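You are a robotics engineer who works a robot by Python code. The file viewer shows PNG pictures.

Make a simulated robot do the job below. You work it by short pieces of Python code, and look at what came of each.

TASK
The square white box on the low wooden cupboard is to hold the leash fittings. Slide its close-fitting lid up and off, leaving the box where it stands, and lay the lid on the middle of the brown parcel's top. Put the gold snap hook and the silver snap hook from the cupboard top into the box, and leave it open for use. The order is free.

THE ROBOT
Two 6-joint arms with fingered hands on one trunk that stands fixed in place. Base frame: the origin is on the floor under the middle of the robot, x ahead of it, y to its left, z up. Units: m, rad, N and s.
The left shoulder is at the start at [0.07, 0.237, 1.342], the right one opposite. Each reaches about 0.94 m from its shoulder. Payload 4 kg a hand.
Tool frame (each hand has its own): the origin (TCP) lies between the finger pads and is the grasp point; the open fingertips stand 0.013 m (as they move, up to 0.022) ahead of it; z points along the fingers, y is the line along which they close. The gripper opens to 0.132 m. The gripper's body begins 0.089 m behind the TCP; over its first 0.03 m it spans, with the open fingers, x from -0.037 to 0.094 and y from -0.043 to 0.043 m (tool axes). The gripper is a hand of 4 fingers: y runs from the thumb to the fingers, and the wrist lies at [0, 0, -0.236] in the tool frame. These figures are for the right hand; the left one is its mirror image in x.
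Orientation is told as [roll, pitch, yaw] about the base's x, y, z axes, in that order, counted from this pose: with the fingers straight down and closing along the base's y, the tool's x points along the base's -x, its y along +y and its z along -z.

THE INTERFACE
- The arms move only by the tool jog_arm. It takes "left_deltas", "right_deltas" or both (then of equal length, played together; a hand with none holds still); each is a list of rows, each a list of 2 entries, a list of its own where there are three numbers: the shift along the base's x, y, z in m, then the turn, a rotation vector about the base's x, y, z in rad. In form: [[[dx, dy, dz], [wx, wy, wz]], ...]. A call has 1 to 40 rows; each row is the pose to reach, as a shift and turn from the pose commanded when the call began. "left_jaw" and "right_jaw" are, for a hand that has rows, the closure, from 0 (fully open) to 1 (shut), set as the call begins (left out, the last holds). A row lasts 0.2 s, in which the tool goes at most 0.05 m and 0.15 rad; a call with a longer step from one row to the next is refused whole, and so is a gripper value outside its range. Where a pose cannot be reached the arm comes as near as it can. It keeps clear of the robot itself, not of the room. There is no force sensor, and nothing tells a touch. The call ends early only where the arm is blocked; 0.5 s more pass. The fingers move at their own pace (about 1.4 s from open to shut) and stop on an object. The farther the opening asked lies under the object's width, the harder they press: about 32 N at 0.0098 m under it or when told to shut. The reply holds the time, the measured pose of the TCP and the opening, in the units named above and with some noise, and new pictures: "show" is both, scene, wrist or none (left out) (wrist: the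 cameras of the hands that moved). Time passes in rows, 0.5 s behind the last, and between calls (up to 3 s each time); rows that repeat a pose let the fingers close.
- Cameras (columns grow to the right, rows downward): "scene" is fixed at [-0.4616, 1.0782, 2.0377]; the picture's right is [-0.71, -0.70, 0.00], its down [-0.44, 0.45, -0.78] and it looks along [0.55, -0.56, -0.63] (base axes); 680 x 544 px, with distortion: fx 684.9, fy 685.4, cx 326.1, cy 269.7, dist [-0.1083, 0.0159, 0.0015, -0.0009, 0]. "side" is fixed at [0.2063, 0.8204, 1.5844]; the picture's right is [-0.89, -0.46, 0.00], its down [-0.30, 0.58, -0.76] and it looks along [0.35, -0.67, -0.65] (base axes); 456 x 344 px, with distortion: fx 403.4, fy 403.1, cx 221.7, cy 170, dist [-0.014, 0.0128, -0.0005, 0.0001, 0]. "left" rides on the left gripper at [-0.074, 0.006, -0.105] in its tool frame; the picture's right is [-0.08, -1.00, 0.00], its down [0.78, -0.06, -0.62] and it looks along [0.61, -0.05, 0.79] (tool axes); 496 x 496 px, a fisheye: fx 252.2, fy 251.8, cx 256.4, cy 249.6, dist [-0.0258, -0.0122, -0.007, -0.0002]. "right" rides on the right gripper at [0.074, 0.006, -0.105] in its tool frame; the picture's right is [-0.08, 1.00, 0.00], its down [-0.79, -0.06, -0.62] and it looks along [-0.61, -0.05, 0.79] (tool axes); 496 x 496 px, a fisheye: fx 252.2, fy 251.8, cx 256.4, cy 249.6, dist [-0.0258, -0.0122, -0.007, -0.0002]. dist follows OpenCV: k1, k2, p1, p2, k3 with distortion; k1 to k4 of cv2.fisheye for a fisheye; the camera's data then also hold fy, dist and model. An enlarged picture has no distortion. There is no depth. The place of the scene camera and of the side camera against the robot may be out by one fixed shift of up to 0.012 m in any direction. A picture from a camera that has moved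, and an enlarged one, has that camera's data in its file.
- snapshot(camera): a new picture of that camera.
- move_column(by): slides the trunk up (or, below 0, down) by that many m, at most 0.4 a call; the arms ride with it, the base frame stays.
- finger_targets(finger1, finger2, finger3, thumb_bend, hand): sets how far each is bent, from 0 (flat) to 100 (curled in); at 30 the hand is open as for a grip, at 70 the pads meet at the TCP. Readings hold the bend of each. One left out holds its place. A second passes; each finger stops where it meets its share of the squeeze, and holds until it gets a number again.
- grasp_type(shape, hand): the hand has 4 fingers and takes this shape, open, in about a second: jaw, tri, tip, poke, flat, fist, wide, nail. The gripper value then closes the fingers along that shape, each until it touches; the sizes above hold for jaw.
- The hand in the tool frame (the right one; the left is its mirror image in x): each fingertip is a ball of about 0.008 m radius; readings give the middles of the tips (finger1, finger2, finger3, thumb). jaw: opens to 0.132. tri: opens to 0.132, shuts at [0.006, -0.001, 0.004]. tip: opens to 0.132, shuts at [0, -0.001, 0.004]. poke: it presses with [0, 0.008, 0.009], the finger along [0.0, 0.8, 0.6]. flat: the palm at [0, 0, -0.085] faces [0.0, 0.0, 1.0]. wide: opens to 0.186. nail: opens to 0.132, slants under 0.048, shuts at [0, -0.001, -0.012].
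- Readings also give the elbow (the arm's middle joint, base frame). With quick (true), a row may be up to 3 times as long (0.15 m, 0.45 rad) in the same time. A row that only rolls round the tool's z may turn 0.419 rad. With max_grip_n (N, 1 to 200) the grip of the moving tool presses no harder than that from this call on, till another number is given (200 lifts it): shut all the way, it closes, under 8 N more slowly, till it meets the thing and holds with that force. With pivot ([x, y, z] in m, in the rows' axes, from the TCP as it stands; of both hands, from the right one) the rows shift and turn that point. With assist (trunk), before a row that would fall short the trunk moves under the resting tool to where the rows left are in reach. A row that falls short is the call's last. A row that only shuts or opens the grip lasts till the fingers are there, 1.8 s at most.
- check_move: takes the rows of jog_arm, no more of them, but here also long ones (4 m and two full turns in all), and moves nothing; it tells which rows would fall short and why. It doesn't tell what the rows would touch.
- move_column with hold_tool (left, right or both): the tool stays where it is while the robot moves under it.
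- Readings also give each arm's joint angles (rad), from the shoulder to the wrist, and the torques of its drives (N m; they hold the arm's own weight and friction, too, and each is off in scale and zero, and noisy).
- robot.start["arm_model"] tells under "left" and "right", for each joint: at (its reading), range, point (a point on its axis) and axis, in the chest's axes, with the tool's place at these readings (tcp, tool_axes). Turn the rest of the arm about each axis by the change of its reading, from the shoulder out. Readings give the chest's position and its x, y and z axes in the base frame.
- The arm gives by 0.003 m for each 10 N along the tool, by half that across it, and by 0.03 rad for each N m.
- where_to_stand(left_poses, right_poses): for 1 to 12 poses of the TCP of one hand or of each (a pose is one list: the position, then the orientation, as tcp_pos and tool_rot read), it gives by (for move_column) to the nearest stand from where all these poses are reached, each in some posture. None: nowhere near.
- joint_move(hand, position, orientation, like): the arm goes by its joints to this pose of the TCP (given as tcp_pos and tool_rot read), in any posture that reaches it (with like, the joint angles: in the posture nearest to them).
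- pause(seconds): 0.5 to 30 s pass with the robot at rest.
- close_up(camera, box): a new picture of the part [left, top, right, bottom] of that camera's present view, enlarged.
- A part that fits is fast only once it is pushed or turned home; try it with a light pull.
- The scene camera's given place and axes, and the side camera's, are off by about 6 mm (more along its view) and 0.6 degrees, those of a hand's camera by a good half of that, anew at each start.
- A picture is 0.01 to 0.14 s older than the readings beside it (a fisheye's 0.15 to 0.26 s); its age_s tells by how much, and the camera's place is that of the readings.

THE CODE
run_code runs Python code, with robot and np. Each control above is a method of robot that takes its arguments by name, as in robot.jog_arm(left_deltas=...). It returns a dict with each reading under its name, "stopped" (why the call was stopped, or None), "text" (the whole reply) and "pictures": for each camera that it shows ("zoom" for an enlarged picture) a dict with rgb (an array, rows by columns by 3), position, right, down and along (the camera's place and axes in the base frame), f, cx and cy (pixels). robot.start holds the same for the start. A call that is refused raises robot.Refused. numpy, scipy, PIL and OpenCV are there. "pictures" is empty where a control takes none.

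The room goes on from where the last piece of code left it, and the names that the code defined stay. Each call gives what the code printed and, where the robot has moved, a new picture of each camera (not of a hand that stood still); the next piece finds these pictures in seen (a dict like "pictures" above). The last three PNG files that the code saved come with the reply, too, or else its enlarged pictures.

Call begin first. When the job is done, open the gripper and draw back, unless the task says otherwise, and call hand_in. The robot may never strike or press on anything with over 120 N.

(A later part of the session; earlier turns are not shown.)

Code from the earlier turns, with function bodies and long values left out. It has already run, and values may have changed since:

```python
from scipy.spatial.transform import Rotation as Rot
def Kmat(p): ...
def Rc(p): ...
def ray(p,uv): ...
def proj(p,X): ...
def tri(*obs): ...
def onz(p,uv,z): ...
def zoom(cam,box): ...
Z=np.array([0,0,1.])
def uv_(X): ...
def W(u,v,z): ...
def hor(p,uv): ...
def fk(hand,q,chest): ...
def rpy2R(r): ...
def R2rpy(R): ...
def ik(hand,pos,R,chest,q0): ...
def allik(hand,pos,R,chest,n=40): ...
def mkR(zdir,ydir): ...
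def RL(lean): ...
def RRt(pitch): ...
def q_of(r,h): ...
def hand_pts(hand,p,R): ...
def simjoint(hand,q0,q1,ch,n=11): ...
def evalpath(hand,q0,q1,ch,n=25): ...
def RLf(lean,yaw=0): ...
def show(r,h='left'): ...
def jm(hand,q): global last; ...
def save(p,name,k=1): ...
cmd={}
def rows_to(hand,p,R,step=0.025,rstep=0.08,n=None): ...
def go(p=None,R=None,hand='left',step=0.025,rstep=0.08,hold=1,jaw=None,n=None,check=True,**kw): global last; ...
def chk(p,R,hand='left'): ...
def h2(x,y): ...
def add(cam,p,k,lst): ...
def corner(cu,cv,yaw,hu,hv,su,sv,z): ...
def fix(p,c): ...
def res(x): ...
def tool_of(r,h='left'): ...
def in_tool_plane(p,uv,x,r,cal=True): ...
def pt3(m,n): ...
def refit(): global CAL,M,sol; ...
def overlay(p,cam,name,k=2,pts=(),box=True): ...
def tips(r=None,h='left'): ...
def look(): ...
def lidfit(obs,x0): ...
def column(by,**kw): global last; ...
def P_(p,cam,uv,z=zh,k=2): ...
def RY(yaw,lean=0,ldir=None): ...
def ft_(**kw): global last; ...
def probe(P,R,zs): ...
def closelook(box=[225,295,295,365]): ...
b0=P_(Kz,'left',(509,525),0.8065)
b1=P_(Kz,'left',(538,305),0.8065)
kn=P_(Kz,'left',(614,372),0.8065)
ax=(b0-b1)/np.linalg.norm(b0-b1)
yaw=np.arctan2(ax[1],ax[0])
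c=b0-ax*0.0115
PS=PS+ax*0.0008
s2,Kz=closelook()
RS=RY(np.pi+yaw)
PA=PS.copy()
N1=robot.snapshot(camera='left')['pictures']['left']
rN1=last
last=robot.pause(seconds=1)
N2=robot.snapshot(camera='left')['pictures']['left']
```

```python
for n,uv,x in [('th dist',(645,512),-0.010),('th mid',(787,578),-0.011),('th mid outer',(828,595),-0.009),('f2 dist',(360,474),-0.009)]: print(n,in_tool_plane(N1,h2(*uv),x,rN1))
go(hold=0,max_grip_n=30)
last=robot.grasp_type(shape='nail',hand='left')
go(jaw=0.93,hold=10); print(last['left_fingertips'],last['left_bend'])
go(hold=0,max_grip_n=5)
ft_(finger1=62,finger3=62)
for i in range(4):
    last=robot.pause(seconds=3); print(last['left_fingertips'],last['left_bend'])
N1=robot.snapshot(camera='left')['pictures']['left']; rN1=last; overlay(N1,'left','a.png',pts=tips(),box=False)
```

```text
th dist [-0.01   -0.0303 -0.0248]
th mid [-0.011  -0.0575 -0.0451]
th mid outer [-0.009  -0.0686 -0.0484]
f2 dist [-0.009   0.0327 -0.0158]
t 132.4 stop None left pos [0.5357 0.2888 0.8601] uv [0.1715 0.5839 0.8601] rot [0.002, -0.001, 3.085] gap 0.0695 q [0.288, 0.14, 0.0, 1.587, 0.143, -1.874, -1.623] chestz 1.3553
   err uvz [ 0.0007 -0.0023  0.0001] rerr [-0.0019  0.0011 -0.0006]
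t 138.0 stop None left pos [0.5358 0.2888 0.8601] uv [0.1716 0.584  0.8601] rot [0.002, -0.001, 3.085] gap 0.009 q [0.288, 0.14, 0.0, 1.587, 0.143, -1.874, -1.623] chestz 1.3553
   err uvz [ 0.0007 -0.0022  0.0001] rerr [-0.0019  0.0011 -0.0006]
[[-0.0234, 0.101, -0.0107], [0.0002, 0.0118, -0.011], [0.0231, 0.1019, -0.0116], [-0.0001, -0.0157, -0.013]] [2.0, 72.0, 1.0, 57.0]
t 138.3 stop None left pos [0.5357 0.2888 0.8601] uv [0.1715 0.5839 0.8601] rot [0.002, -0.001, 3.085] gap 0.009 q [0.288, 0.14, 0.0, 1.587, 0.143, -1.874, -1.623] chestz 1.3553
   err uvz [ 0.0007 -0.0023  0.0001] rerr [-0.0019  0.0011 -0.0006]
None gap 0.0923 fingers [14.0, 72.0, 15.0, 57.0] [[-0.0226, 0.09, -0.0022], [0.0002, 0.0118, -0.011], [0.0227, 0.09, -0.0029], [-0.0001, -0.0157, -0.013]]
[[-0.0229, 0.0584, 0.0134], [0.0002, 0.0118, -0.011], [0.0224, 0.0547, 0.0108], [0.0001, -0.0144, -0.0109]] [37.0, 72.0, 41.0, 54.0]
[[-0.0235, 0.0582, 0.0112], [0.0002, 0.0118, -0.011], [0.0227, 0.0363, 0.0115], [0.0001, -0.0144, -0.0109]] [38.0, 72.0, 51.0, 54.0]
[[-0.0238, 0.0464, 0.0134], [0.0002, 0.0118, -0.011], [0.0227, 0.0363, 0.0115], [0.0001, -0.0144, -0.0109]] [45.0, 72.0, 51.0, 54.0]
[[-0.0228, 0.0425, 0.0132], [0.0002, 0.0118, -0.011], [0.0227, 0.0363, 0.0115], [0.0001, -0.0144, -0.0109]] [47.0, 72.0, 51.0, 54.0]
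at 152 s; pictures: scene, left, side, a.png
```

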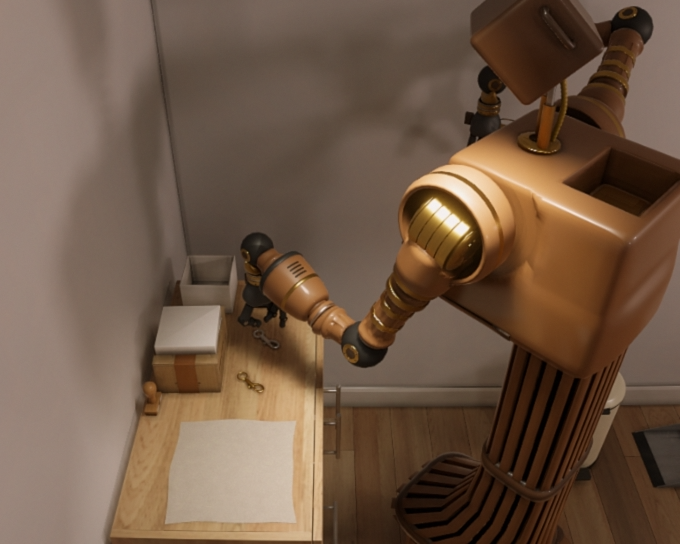

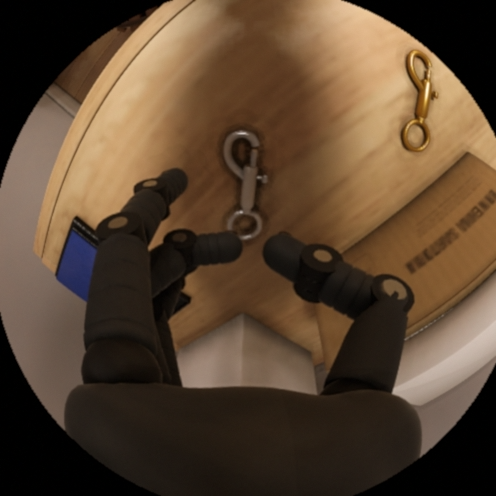

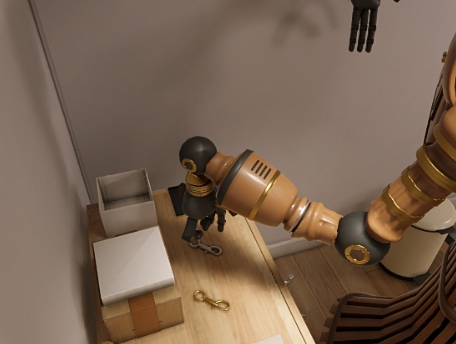

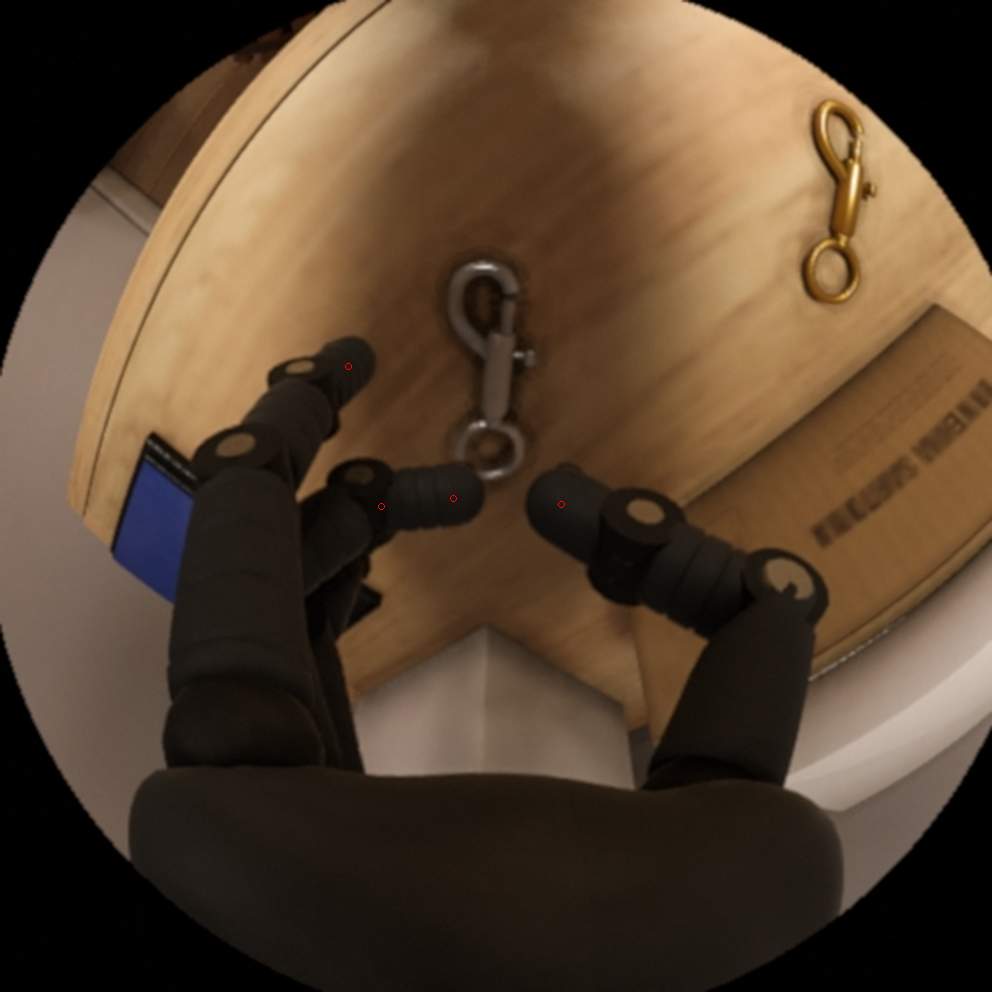

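```python
go(hold=0,max_grip_n=30)
last=robot.grasp_type(shape='nail',hand='left')
go(jaw=0.84,hold=9); print(last['left_fingertips'],last['left_bend'])
PA[2]=0.825; go(PA,RS,step=0.008,hold=3)
s2,Kz=closelook()
```

```text
t 152.2 stop None left pos [0.5358 0.2888 0.8601] uv [0.1716 0.584  0.8601] rot [0.002, -0.001, 3.085] gap 0.0443 q [0.288, 0.14, 0.0, 1.587, 0.143, -1.874, -1.623] chestz 1.3553
   err uvz [ 0.0007 -0.0022  0.0001] rerr [-0.0019  0.0011 -0.0006]
t 157.4 stop None left pos [0.5358 0.2888 0.8601] uv [0.1716 0.584  0.8601] rot [0.002, -0.001, 3.085] gap 0.0204 q [0.288, 0.14, 0.0, 1.587, 0.143, -1.874, -1.623] chestz 1.3553
   err uvz [ 0.0007 -0.0022  0.0001] rerr [-0.0019  0.0011 -0.0006]
[[-0.0227, 0.1018, -0.012], [-0.0005, 0.0177, -0.0111], [0.023, 0.1031, -0.0123], [0.0002, -0.0209, -0.0131]] [1.0, 70.0, 1.0, 52.0]
t 159.1 stop None left pos [0.5357 0.2891 0.8246] uv [0.1713 0.5841 0.8246] rot [0.002, -0.001, 3.085] gap 0.0204 q [0.272, 0.129, 0.0, 1.506, 0.129, -1.778, -1.634] chestz 1.3553
   err uvz [ 0.0004 -0.0021 -0.0004] rerr [-0.0019  0.0011 -0.0006]
at 159 s; pictures: scene, left, side, a.png, b.png
```

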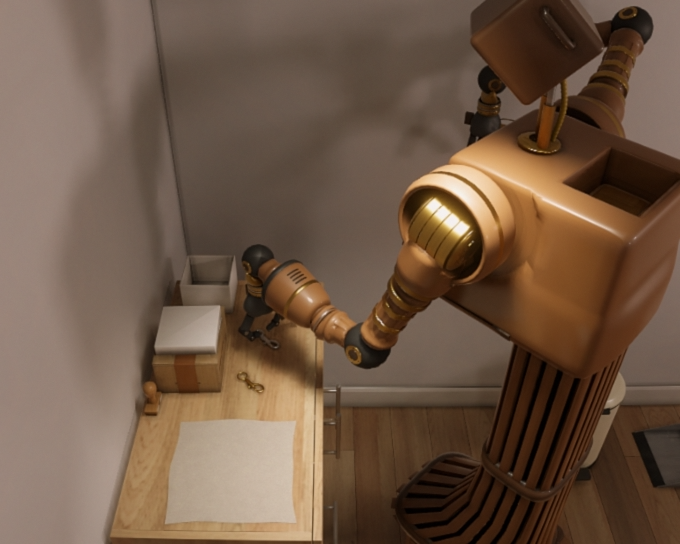

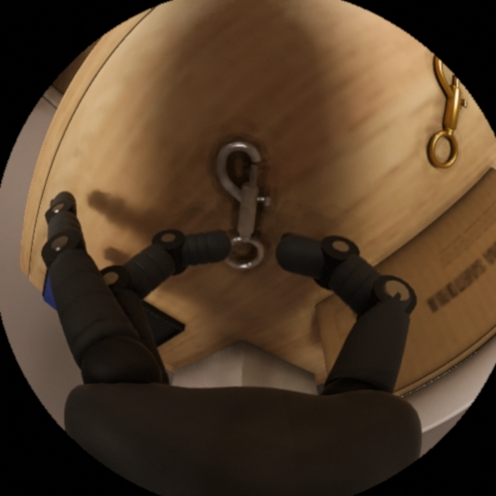

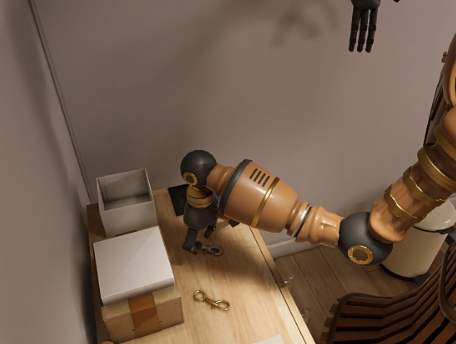

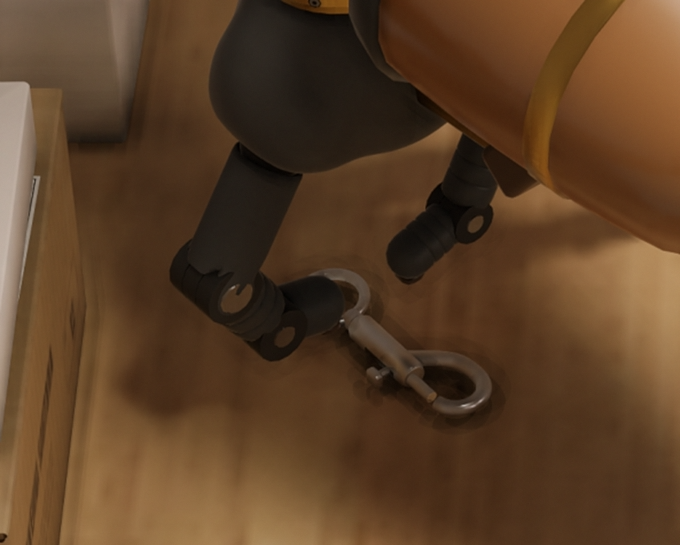

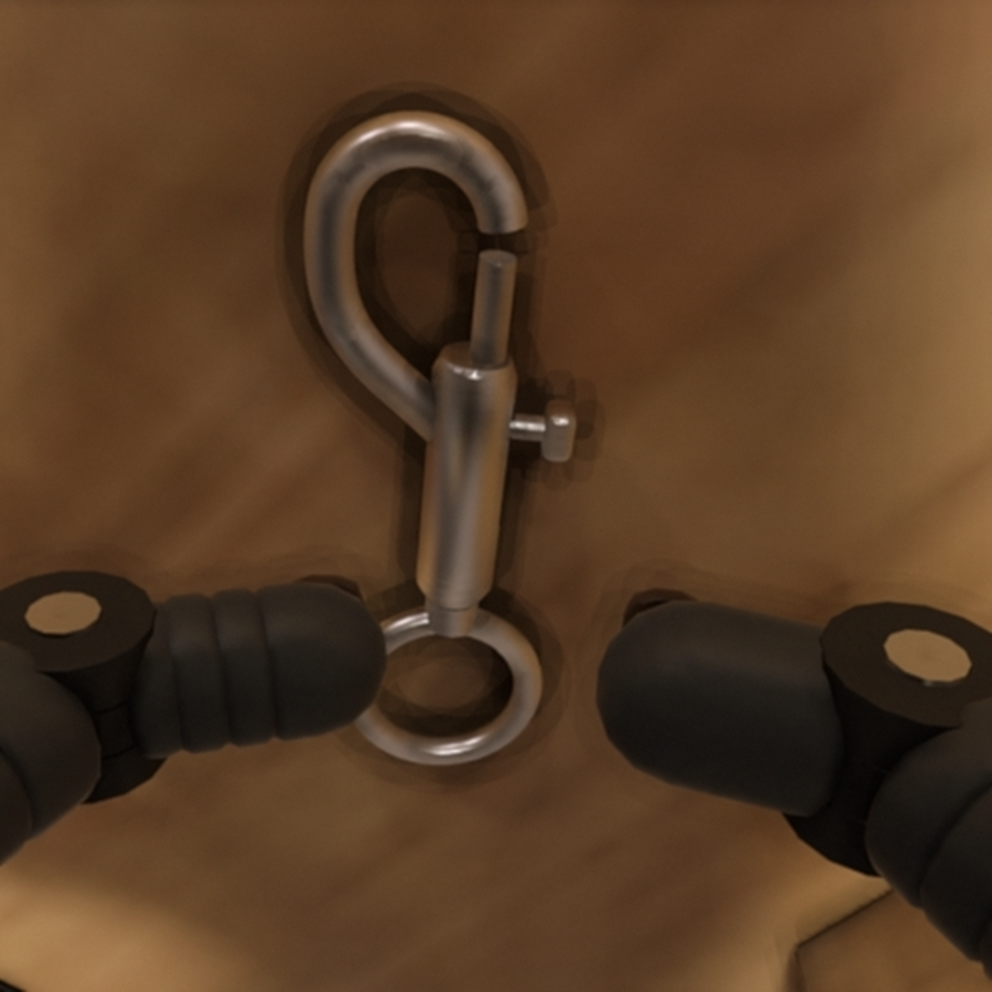

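```python
b0=P_(Kz,'left',(455,590),0.8065); b1=P_(Kz,'left',(476,358),0.8065); kn=P_(Kz,'left',(560,432),0.8065); print(b0,b1,kn)
ax=(b0-b1)/np.linalg.norm(b0-b1); yaw=np.arctan2(ax[1],ax[0]); print('yaw',yaw)
c=b0-ax*0.0105; print('grip at',c)
RS=RY(np.pi+yaw)
bias=np.array(last['left_tcp_pos'])-cmd['left'][0]; bias[2]=0
PS=c-RS@np.array([0,-0.001,0])-0.7*bias; PS[2]=0.812
go(PS,RS,step=0.004,hold=2)
PS=probe(PS,RS,[0.806,0.803,0.801,0.7995,0.798])
s2,Kz=closelook()
```

```text
[0.549  0.2865 0.8065] [0.518  0.289  0.8065] [0.5268 0.2987 0.8065]
yaw -0.08170762670331742
grip at [0.5385 0.2873 0.8065]
t 160.4 stop None left pos [0.5391 0.2869 0.8123] uv [0.1753 0.585  0.8123] rot [0.002, -0.001, 3.063] gap 0.0204 q [0.278, 0.119, 0.0, 1.464, 0.119, -1.745, -1.662] chestz 1.3553
   err uvz [ 0.0004 -0.0006  0.0003] rerr [-0.0019  0.0012  0.0031]
t 161.3 stop None left pos [0.5385 0.2869 0.8061] uv [0.1748 0.5846 0.8061] rot [0.002, -0.003, 3.063] gap 0.0204 q [0.274, 0.12, 0.0, 1.45, 0.119, -1.728, -1.663] chestz 1.3553
   err uvz [-0.0001 -0.001   0.0001] rerr [-0.0018  0.0032  0.0031]
      z 0.806 meas 0.8061 tq [16.42, 3.6, 0.0, 8.27, -0.05, 0.07, 0.05] tipz [0.8184 0.8172 0.8185 0.8192]
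t 162.0 stop None left pos [0.5392 0.2876 0.8056] uv [0.1748 0.5856 0.8056] rot [0.002, -0.001, 3.063] gap 0.0204 q [0.276, 0.117, 0.0, 1.44, 0.117, -1.719, -1.665] chestz 1.3553
   err uvz [-0.0001 -0.      0.0026] rerr [-0.0019  0.0012  0.0031]
      z 0.803 meas 0.8056 tq [16.62, 3.66, 0.06, 8.01, -0.06, 0.03, 0.05] tipz [0.8178 0.8167 0.8181 0.8187]
at 162 s; pictures: scene, left, side, a.png, b.png
```

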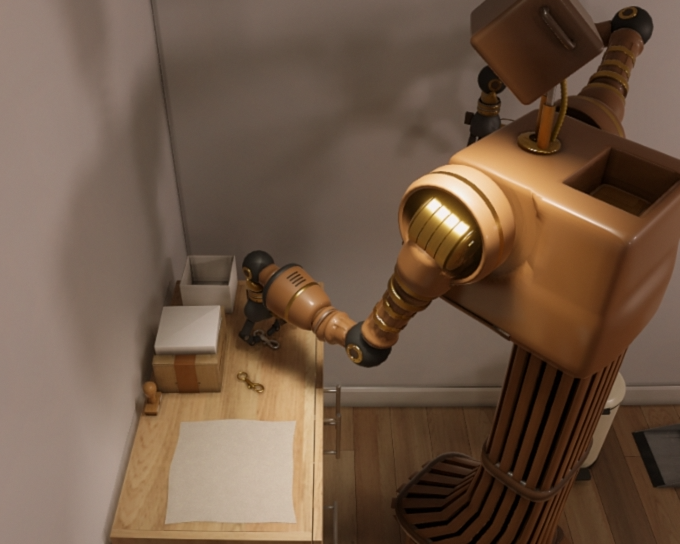

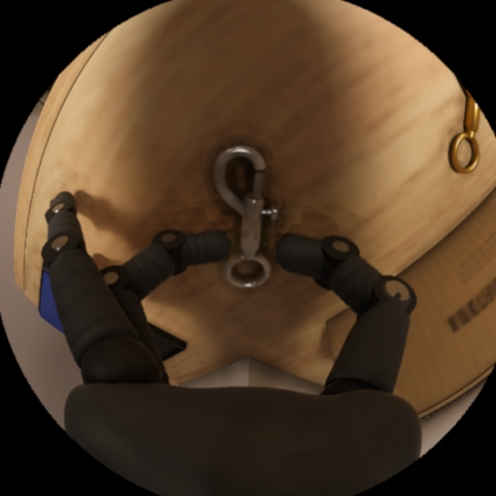

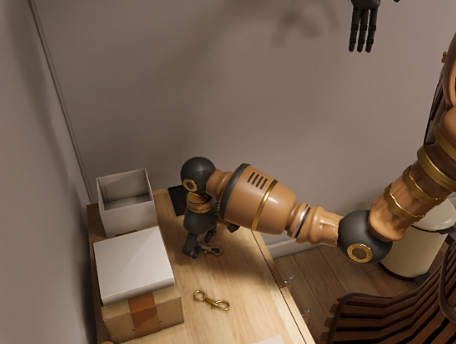

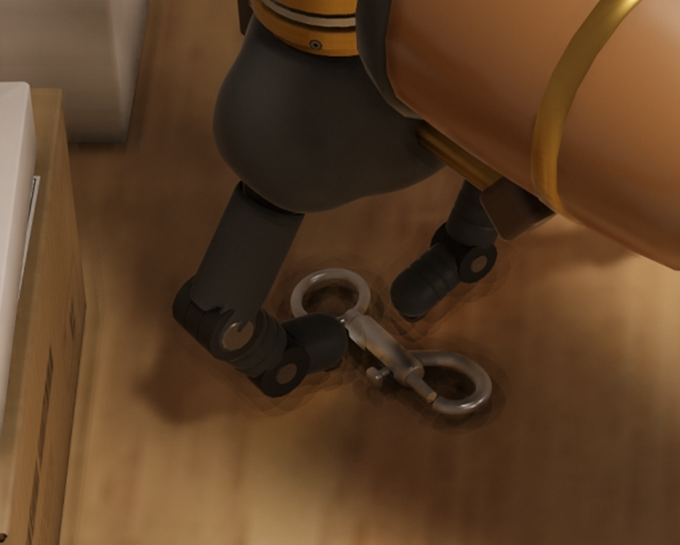

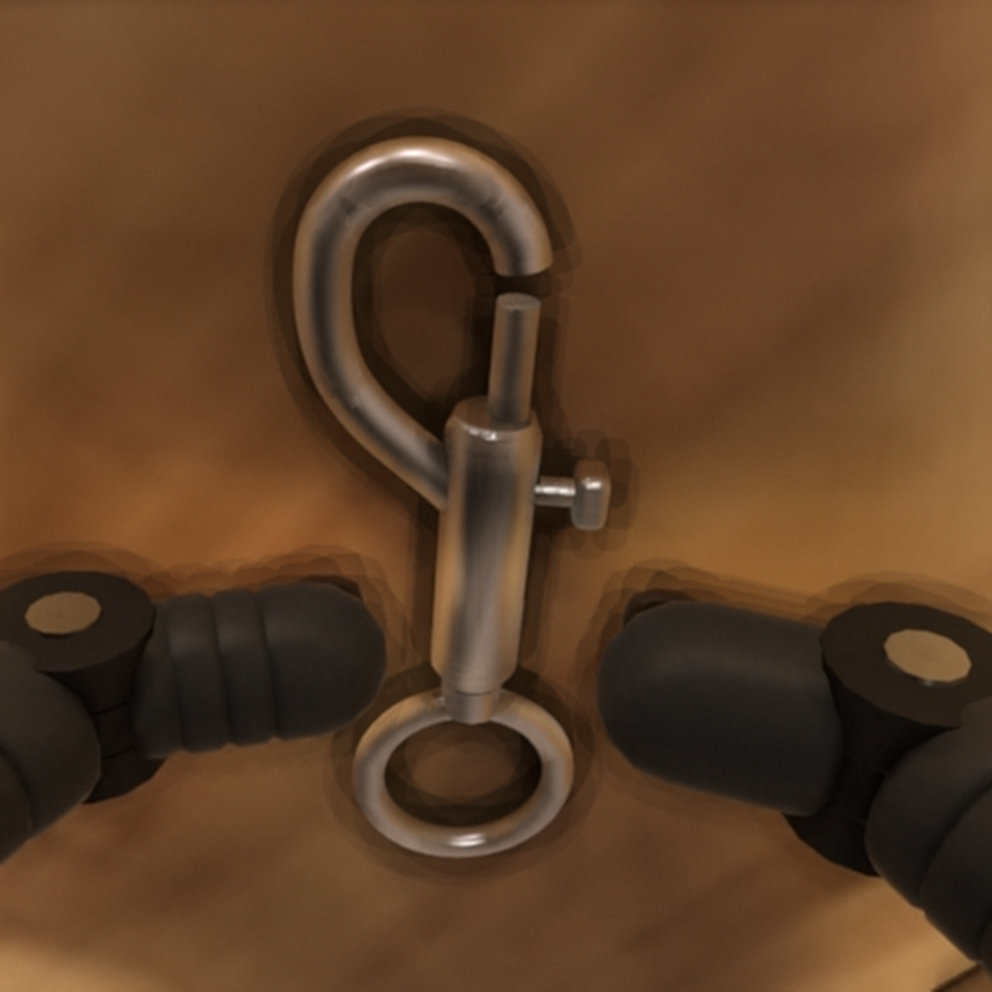

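```python
def probe(P,R,zs):
    for z in zs:
        P=P.copy(); P[2]=z; go(P,R,step=0.003,hold=2)
        print('      z',z,'meas',last['left_tcp_pos'][2],'tq',last['left_joint torques'],'tips',np.array(last['left_fingertips'])[:,2])
        if last['left_tcp_pos'][2]-z>0.0033: break
    return P
PS=PS+np.array([-0.0005,-0.0007,0])
PS=probe(PS,RS,[0.8015,0.800,0.7988])
s2,Kz=closelook()
```

```text
t 162.7 stop None left pos [0.5383 0.2853 0.8032] uv [0.1758 0.5833 0.8032] rot [0.002, -0.003, 3.063] gap 0.0204 q [0.274, 0.115, 0.0, 1.438, 0.115, -1.717, -1.665] chestz 1.3553
   err uvz [ 0.0008 -0.0014  0.0017] rerr [-0.0018  0.0032  0.0031]
      z 0.8015 meas 0.8032 tq [16.61, 3.02, -0.07, 7.73, -0.09, -0.06, 0.08] tips [-0.012  -0.0111 -0.0123 -0.0131]
t 163.4 stop None left pos [0.5379 0.2847 0.8015] uv [0.176  0.5826 0.8015] rot [0.002, -0.003, 3.063] gap 0.0204 q [0.272, 0.113, 0.0, 1.436, 0.113, -1.714, -1.665] chestz 1.3553
   err uvz [ 0.0009 -0.0021  0.0015] rerr [-0.0018  0.0032  0.0031]
      z 0.8 meas 0.8015 tq [16.7, 2.85, -0.06, 7.58, -0.11, -0.04, 0.08] tips [-0.012  -0.0111 -0.0123 -0.0131]
t 164.1 stop None left pos [0.5394 0.2865 0.7999] uv [0.1758 0.5849 0.7999] rot [0.002, -0.003, 3.063] gap 0.0204 q [0.274, 0.113, 0.0, 1.431, 0.112, -1.709, -1.665] chestz 1.3553
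   err uvz [0.0007 0.0002 0.0011] rerr [-0.0018  0.0032  0.0031]
      z 0.7988 meas 0.7999 tq [17.1, 2.75, -0.22, 8.06, -0.11, -0.05, 0.07] tips [-0.012  -0.0111 -0.0123 -0.0131]
at 164 s; pictures: scene, left, side, a.png, b.png
```

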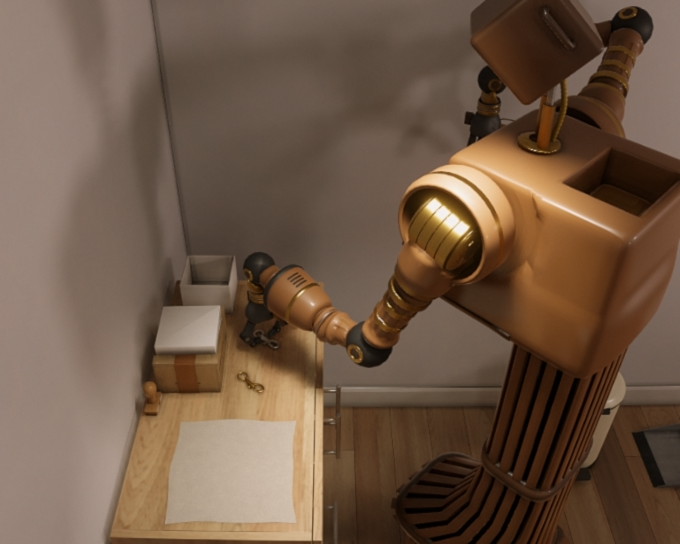

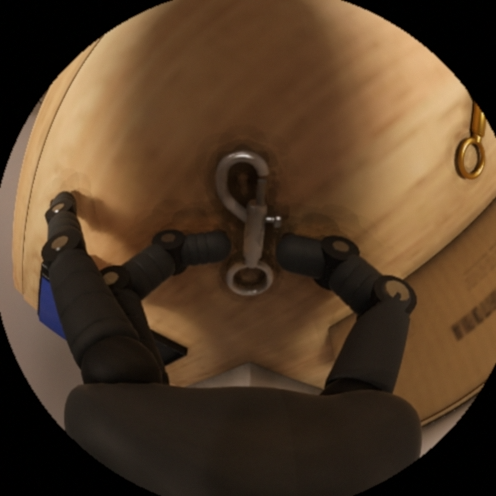

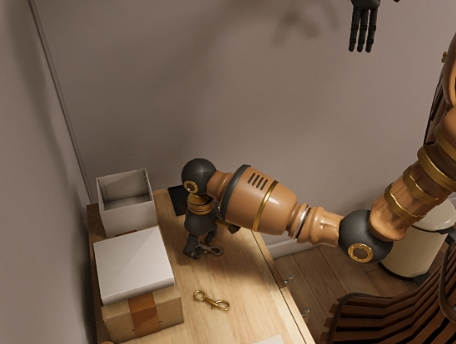

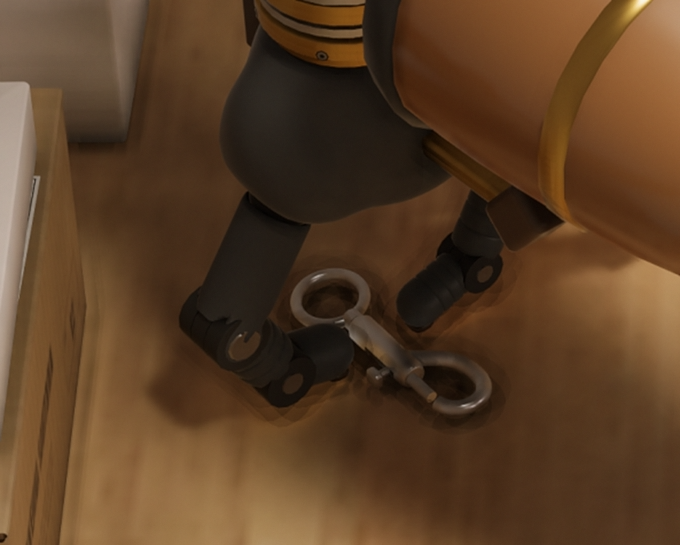

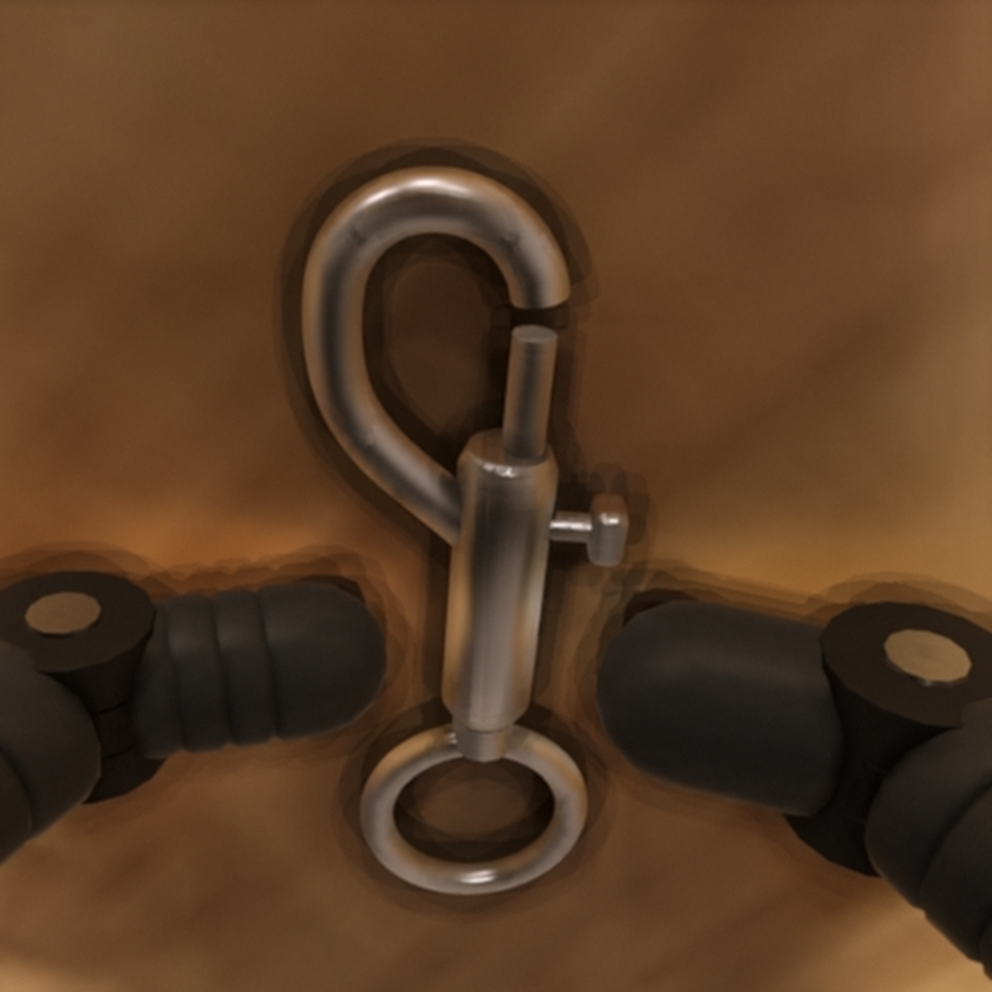

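```python
PS=PS+np.array([-0.001,0,0])
PS=probe(PS,RS,[0.7975,0.7963,0.795])
s2,Kz=closelook()
```

```text
t 164.8 stop None left pos [0.537  0.2852 0.8003] uv [0.175  0.5823 0.8003] rot [0.002, -0.001, 3.063] gap 0.0204 q [0.269, 0.113, 0.0, 1.436, 0.113, -1.709, -1.665] chestz 1.3553
   err uvz [ 0.0006 -0.0017  0.0028] rerr [-0.0019  0.0012  0.0031]
      z 0.7975 meas 0.8003 tq [16.37, 3.73, 0.03, 7.87, -0.1, 0.0, 0.1] tips [-0.012  -0.0111 -0.0123 -0.0131]
t 165.6 stop None left pos [0.536  0.2853 0.798 ] uv [0.1742 0.5817 0.798 ] rot [0.002, -0.003, 3.063] gap 0.0208 q [0.269, 0.113, 0.0, 1.429, 0.113, -1.703, -1.665] chestz 1.3553
   err uvz [-0.0001 -0.0024  0.0017] rerr [-0.0018  0.0032  0.0031]
      z 0.7963 meas 0.798 tq [16.48, 2.46, 0.16, 7.98, -0.18, 0.02, 0.1] tips [-0.012  -0.0111 -0.0123 -0.0131]
t 166.3 stop None left pos [0.5363 0.2851 0.7977] uv [0.1746 0.5817 0.7977] rot [0.002, -0.003, 3.063] gap 0.0213 q [0.271, 0.113, 0.0, 1.428, 0.113, -1.702, -1.665] chestz 1.3553
   err uvz [ 0.0002 -0.0023  0.0027] rerr [-0.0018  0.0032  0.0031]
      z 0.795 meas 0.7977 tq [16.44, 2.74, -0.04, 7.77, -0.09, 0.08, 0.07] tips [-0.012  -0.0111 -0.0123 -0.0131]
at 166 s; pictures: scene, left, side, a.png, b.png
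```

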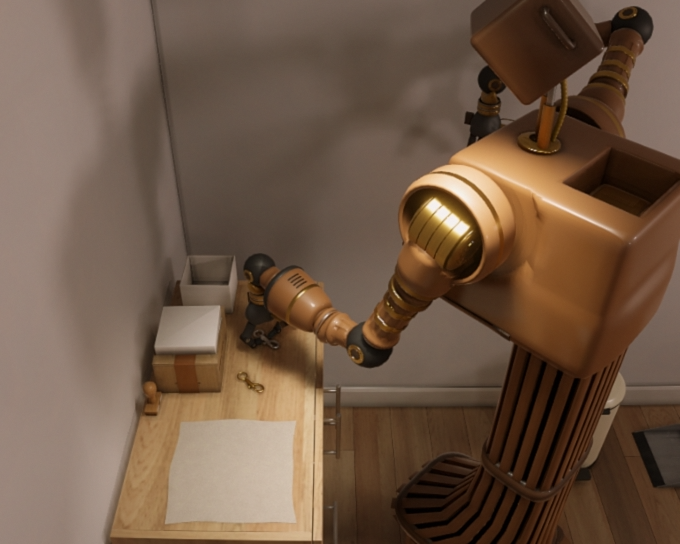

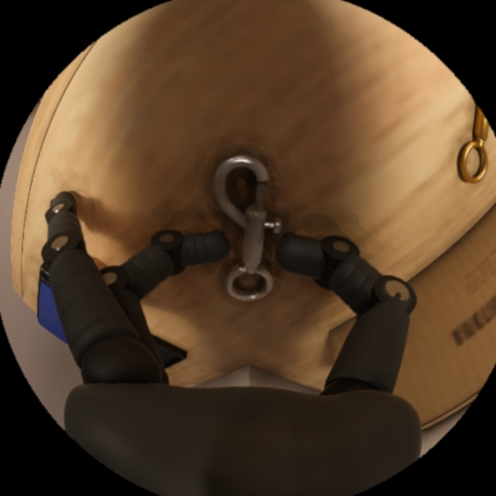

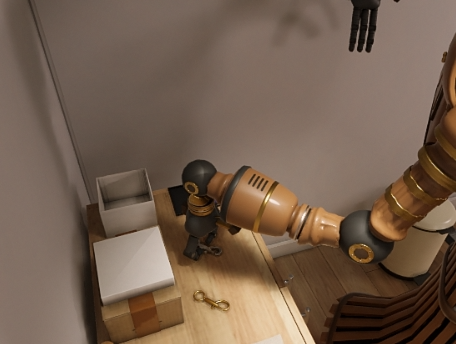

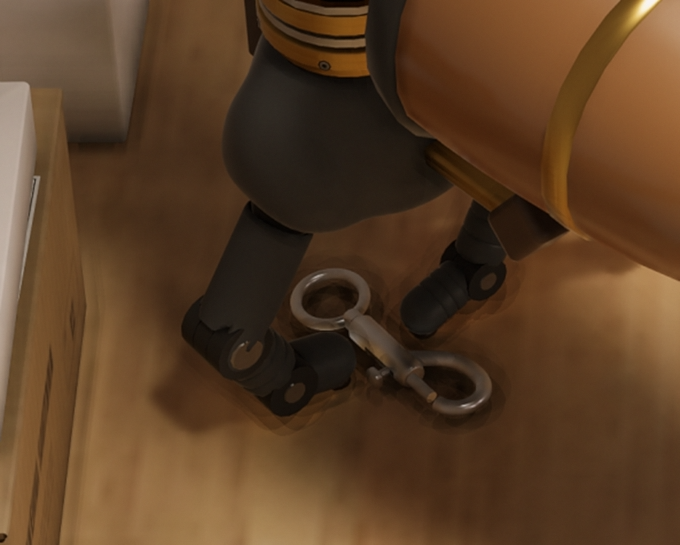

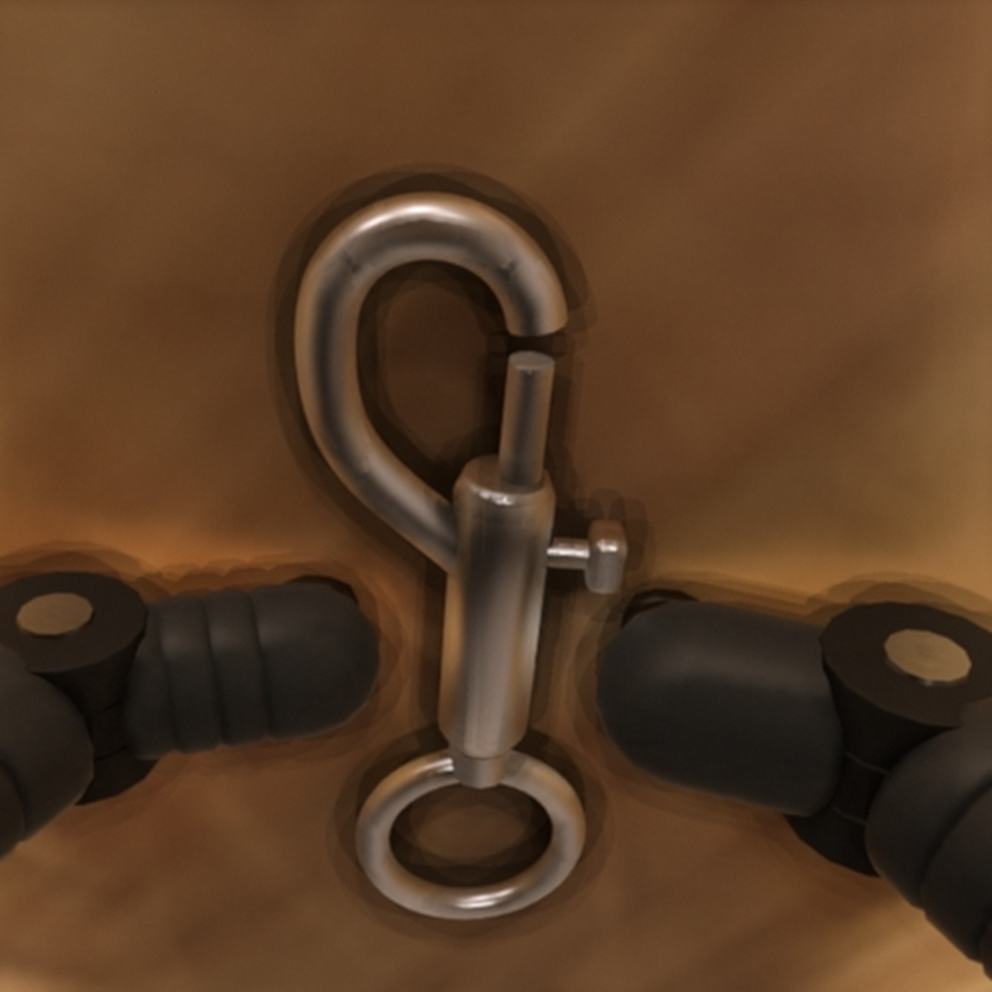

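```python
PS=PS+np.array([0.0006,0,0]); PS=probe(PS,RS,[0.794])
go(jaw=1,hold=8,max_grip_n=5); print(last['left_fingertips'],last['left_bend'])
Kz=zoom('left',[165,130,345,310]); save(Kz,'c.png',1)
go(PS+Z*0.016,RS,step=0.008,hold=6); print(last['left_fingertips'],last['left_bend'])
s2,Kz=closelook()
```

```text
t 167.0 stop None left pos [0.5374 0.2871 0.7981] uv [0.1739 0.5839 0.7981] rot [0.002, -0.001, 3.063] gap 0.0219 q [0.271, 0.113, 0.0, 1.426, 0.112, -1.7, -1.665] chestz 1.3553
   err uvz [-0.0008 -0.0005  0.0041] rerr [-0.0019  0.0012  0.0031]
      z 0.794 meas 0.7981 tq [15.43, 2.37, -0.22, 7.43, -0.06, 0.17, 0.07] tips [-0.012  -0.0111 -0.0123 -0.0131]
t 169.2 stop None left pos [0.5383 0.2845 0.7985] uv [0.1764 0.5827 0.7985] rot [0.02, -0.001, 3.062] gap 0.0051 q [0.272, 0.12, 0.0, 1.424, 0.138, -1.702, -1.665] chestz 1.3561
   err uvz [ 0.0016 -0.0017  0.0045] rerr [-0.0199  0.0026  0.0021]
[[-0.0233, 0.0943, -0.006], [0.0005, 0.009, -0.0112], [0.0222, 0.0957, -0.0058], [0.0001, -0.0129, -0.0124]] [8.0, 74.0, 7.0, 89.0]
t 171.5 stop None left pos [0.5366 0.2857 0.8108] uv [0.1744 0.5824 0.8108] rot [0.004, -0.004, 3.063] gap 0.0 q [0.274, 0.119, 0.0, 1.463, 0.117, -1.74, -1.662] chestz 1.3552
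   err uvz [-0.0004 -0.0021  0.0008] rerr [-0.0037  0.0043  0.0031]
[[-0.0229, 0.0932, -0.0038], [0.0, 0.004, -0.0111], [0.0226, 0.0926, -0.004], [-0.0003, -0.0092, -0.013]] [11.0, 76.0, 10.0, 88.0]
at 171 s; pictures: scene, left, side, c.png, a.png, b.png
```

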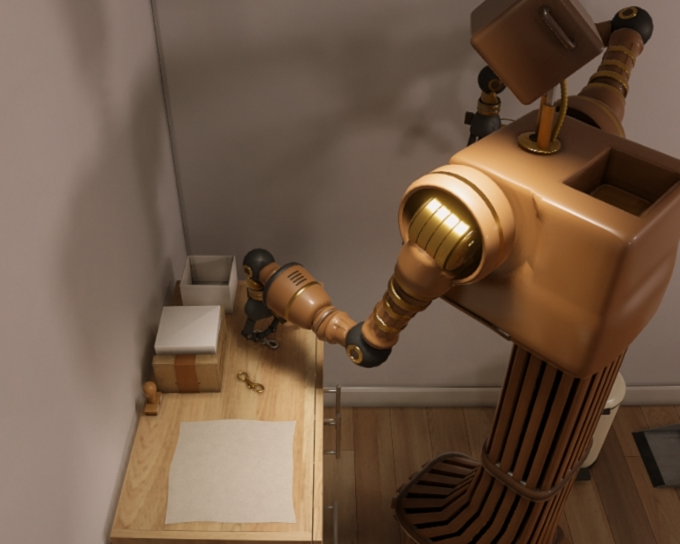

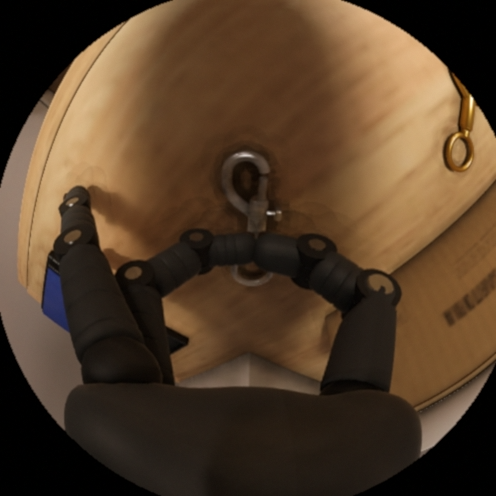

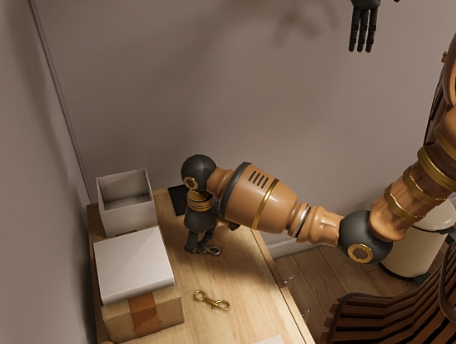

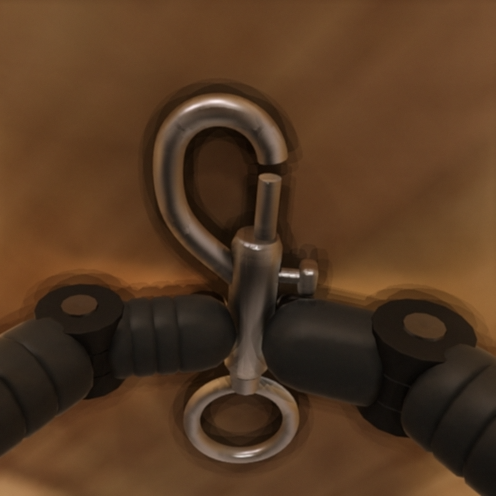

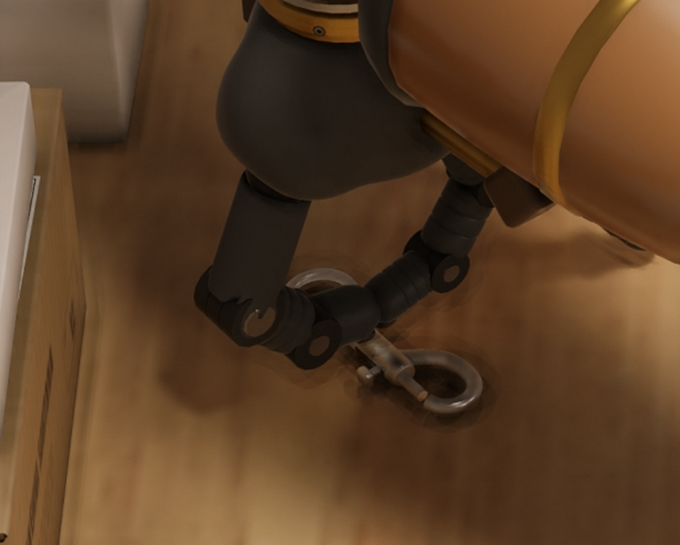

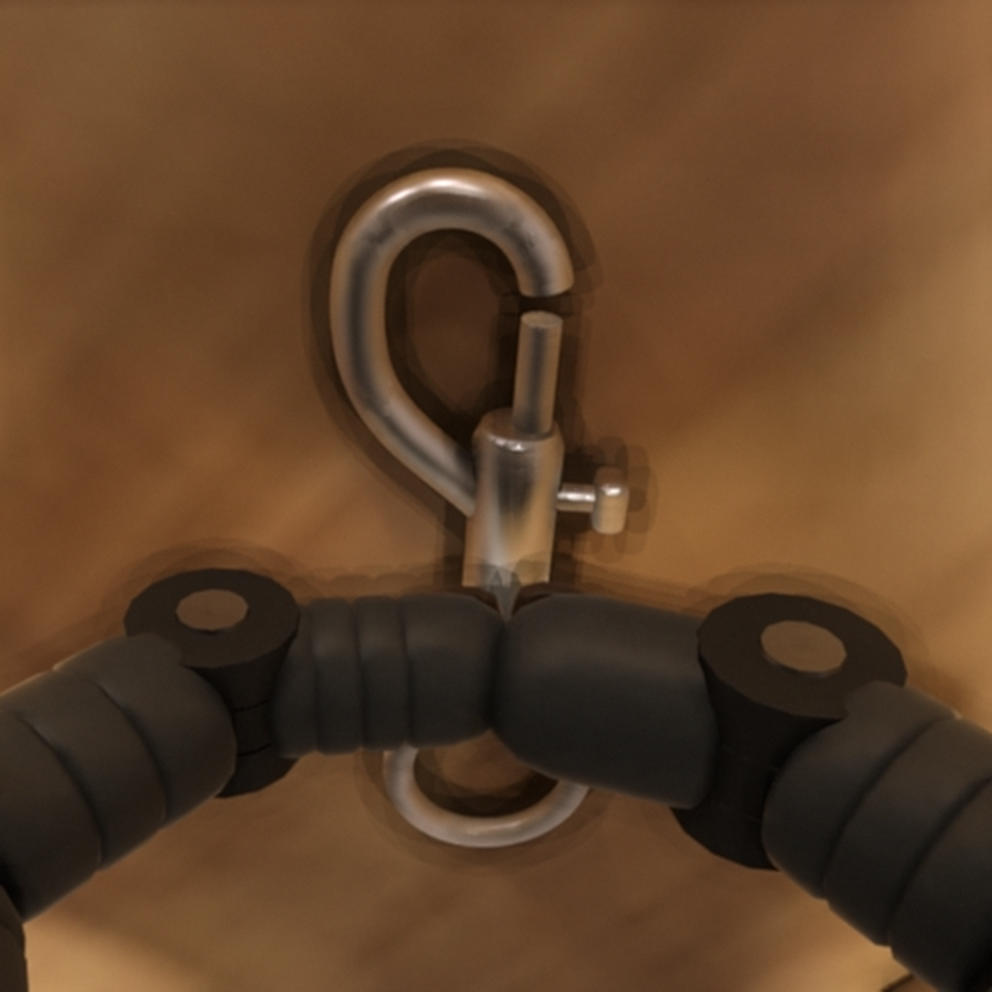

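```python
PA=PS.copy(); PA[2]=0.822
go(PA,RS,step=0.008,hold=0)
go(jaw=0.84,hold=9,max_grip_n=30); print(last['left_fingertips'],last['left_bend'])
s2,Kz=closelook()
d=zoom('side',[170,215,235,275]); save(d,'c.png',2)
```

```text
t 172.3 stop None left pos [0.5388 0.2861 0.8239] uv [0.1756 0.5842 0.8239] rot [0.004, -0.003, 3.063] gap 0.0 q [0.278, 0.12, 0.0, 1.494, 0.12, -1.775, -1.658] chestz 1.3552
   err uvz [ 0.0008 -0.0002  0.0019] rerr [-0.0037  0.0033  0.0031]
t 175.3 stop None left pos [0.5388 0.2861 0.8236] uv [0.1756 0.5842 0.8236] rot [0.004, -0.004, 3.063] gap 0.0214 q [0.278, 0.12, 0.0, 1.492, 0.12, -1.775, -1.658] chestz 1.3552
   err uvz [ 0.0008 -0.0002  0.0016] rerr [-0.0037  0.0043  0.0031]
[[-0.0223, 0.0999, -0.0093], [-0.0005, 0.0191, -0.0108], [0.0232, 0.1022, -0.0115], [0.0004, -0.0207, -0.0126]] [3.0, 69.0, 1.0, 52.0]
at 175 s; pictures: scene, left, side, a.png, b.png, c.png
```

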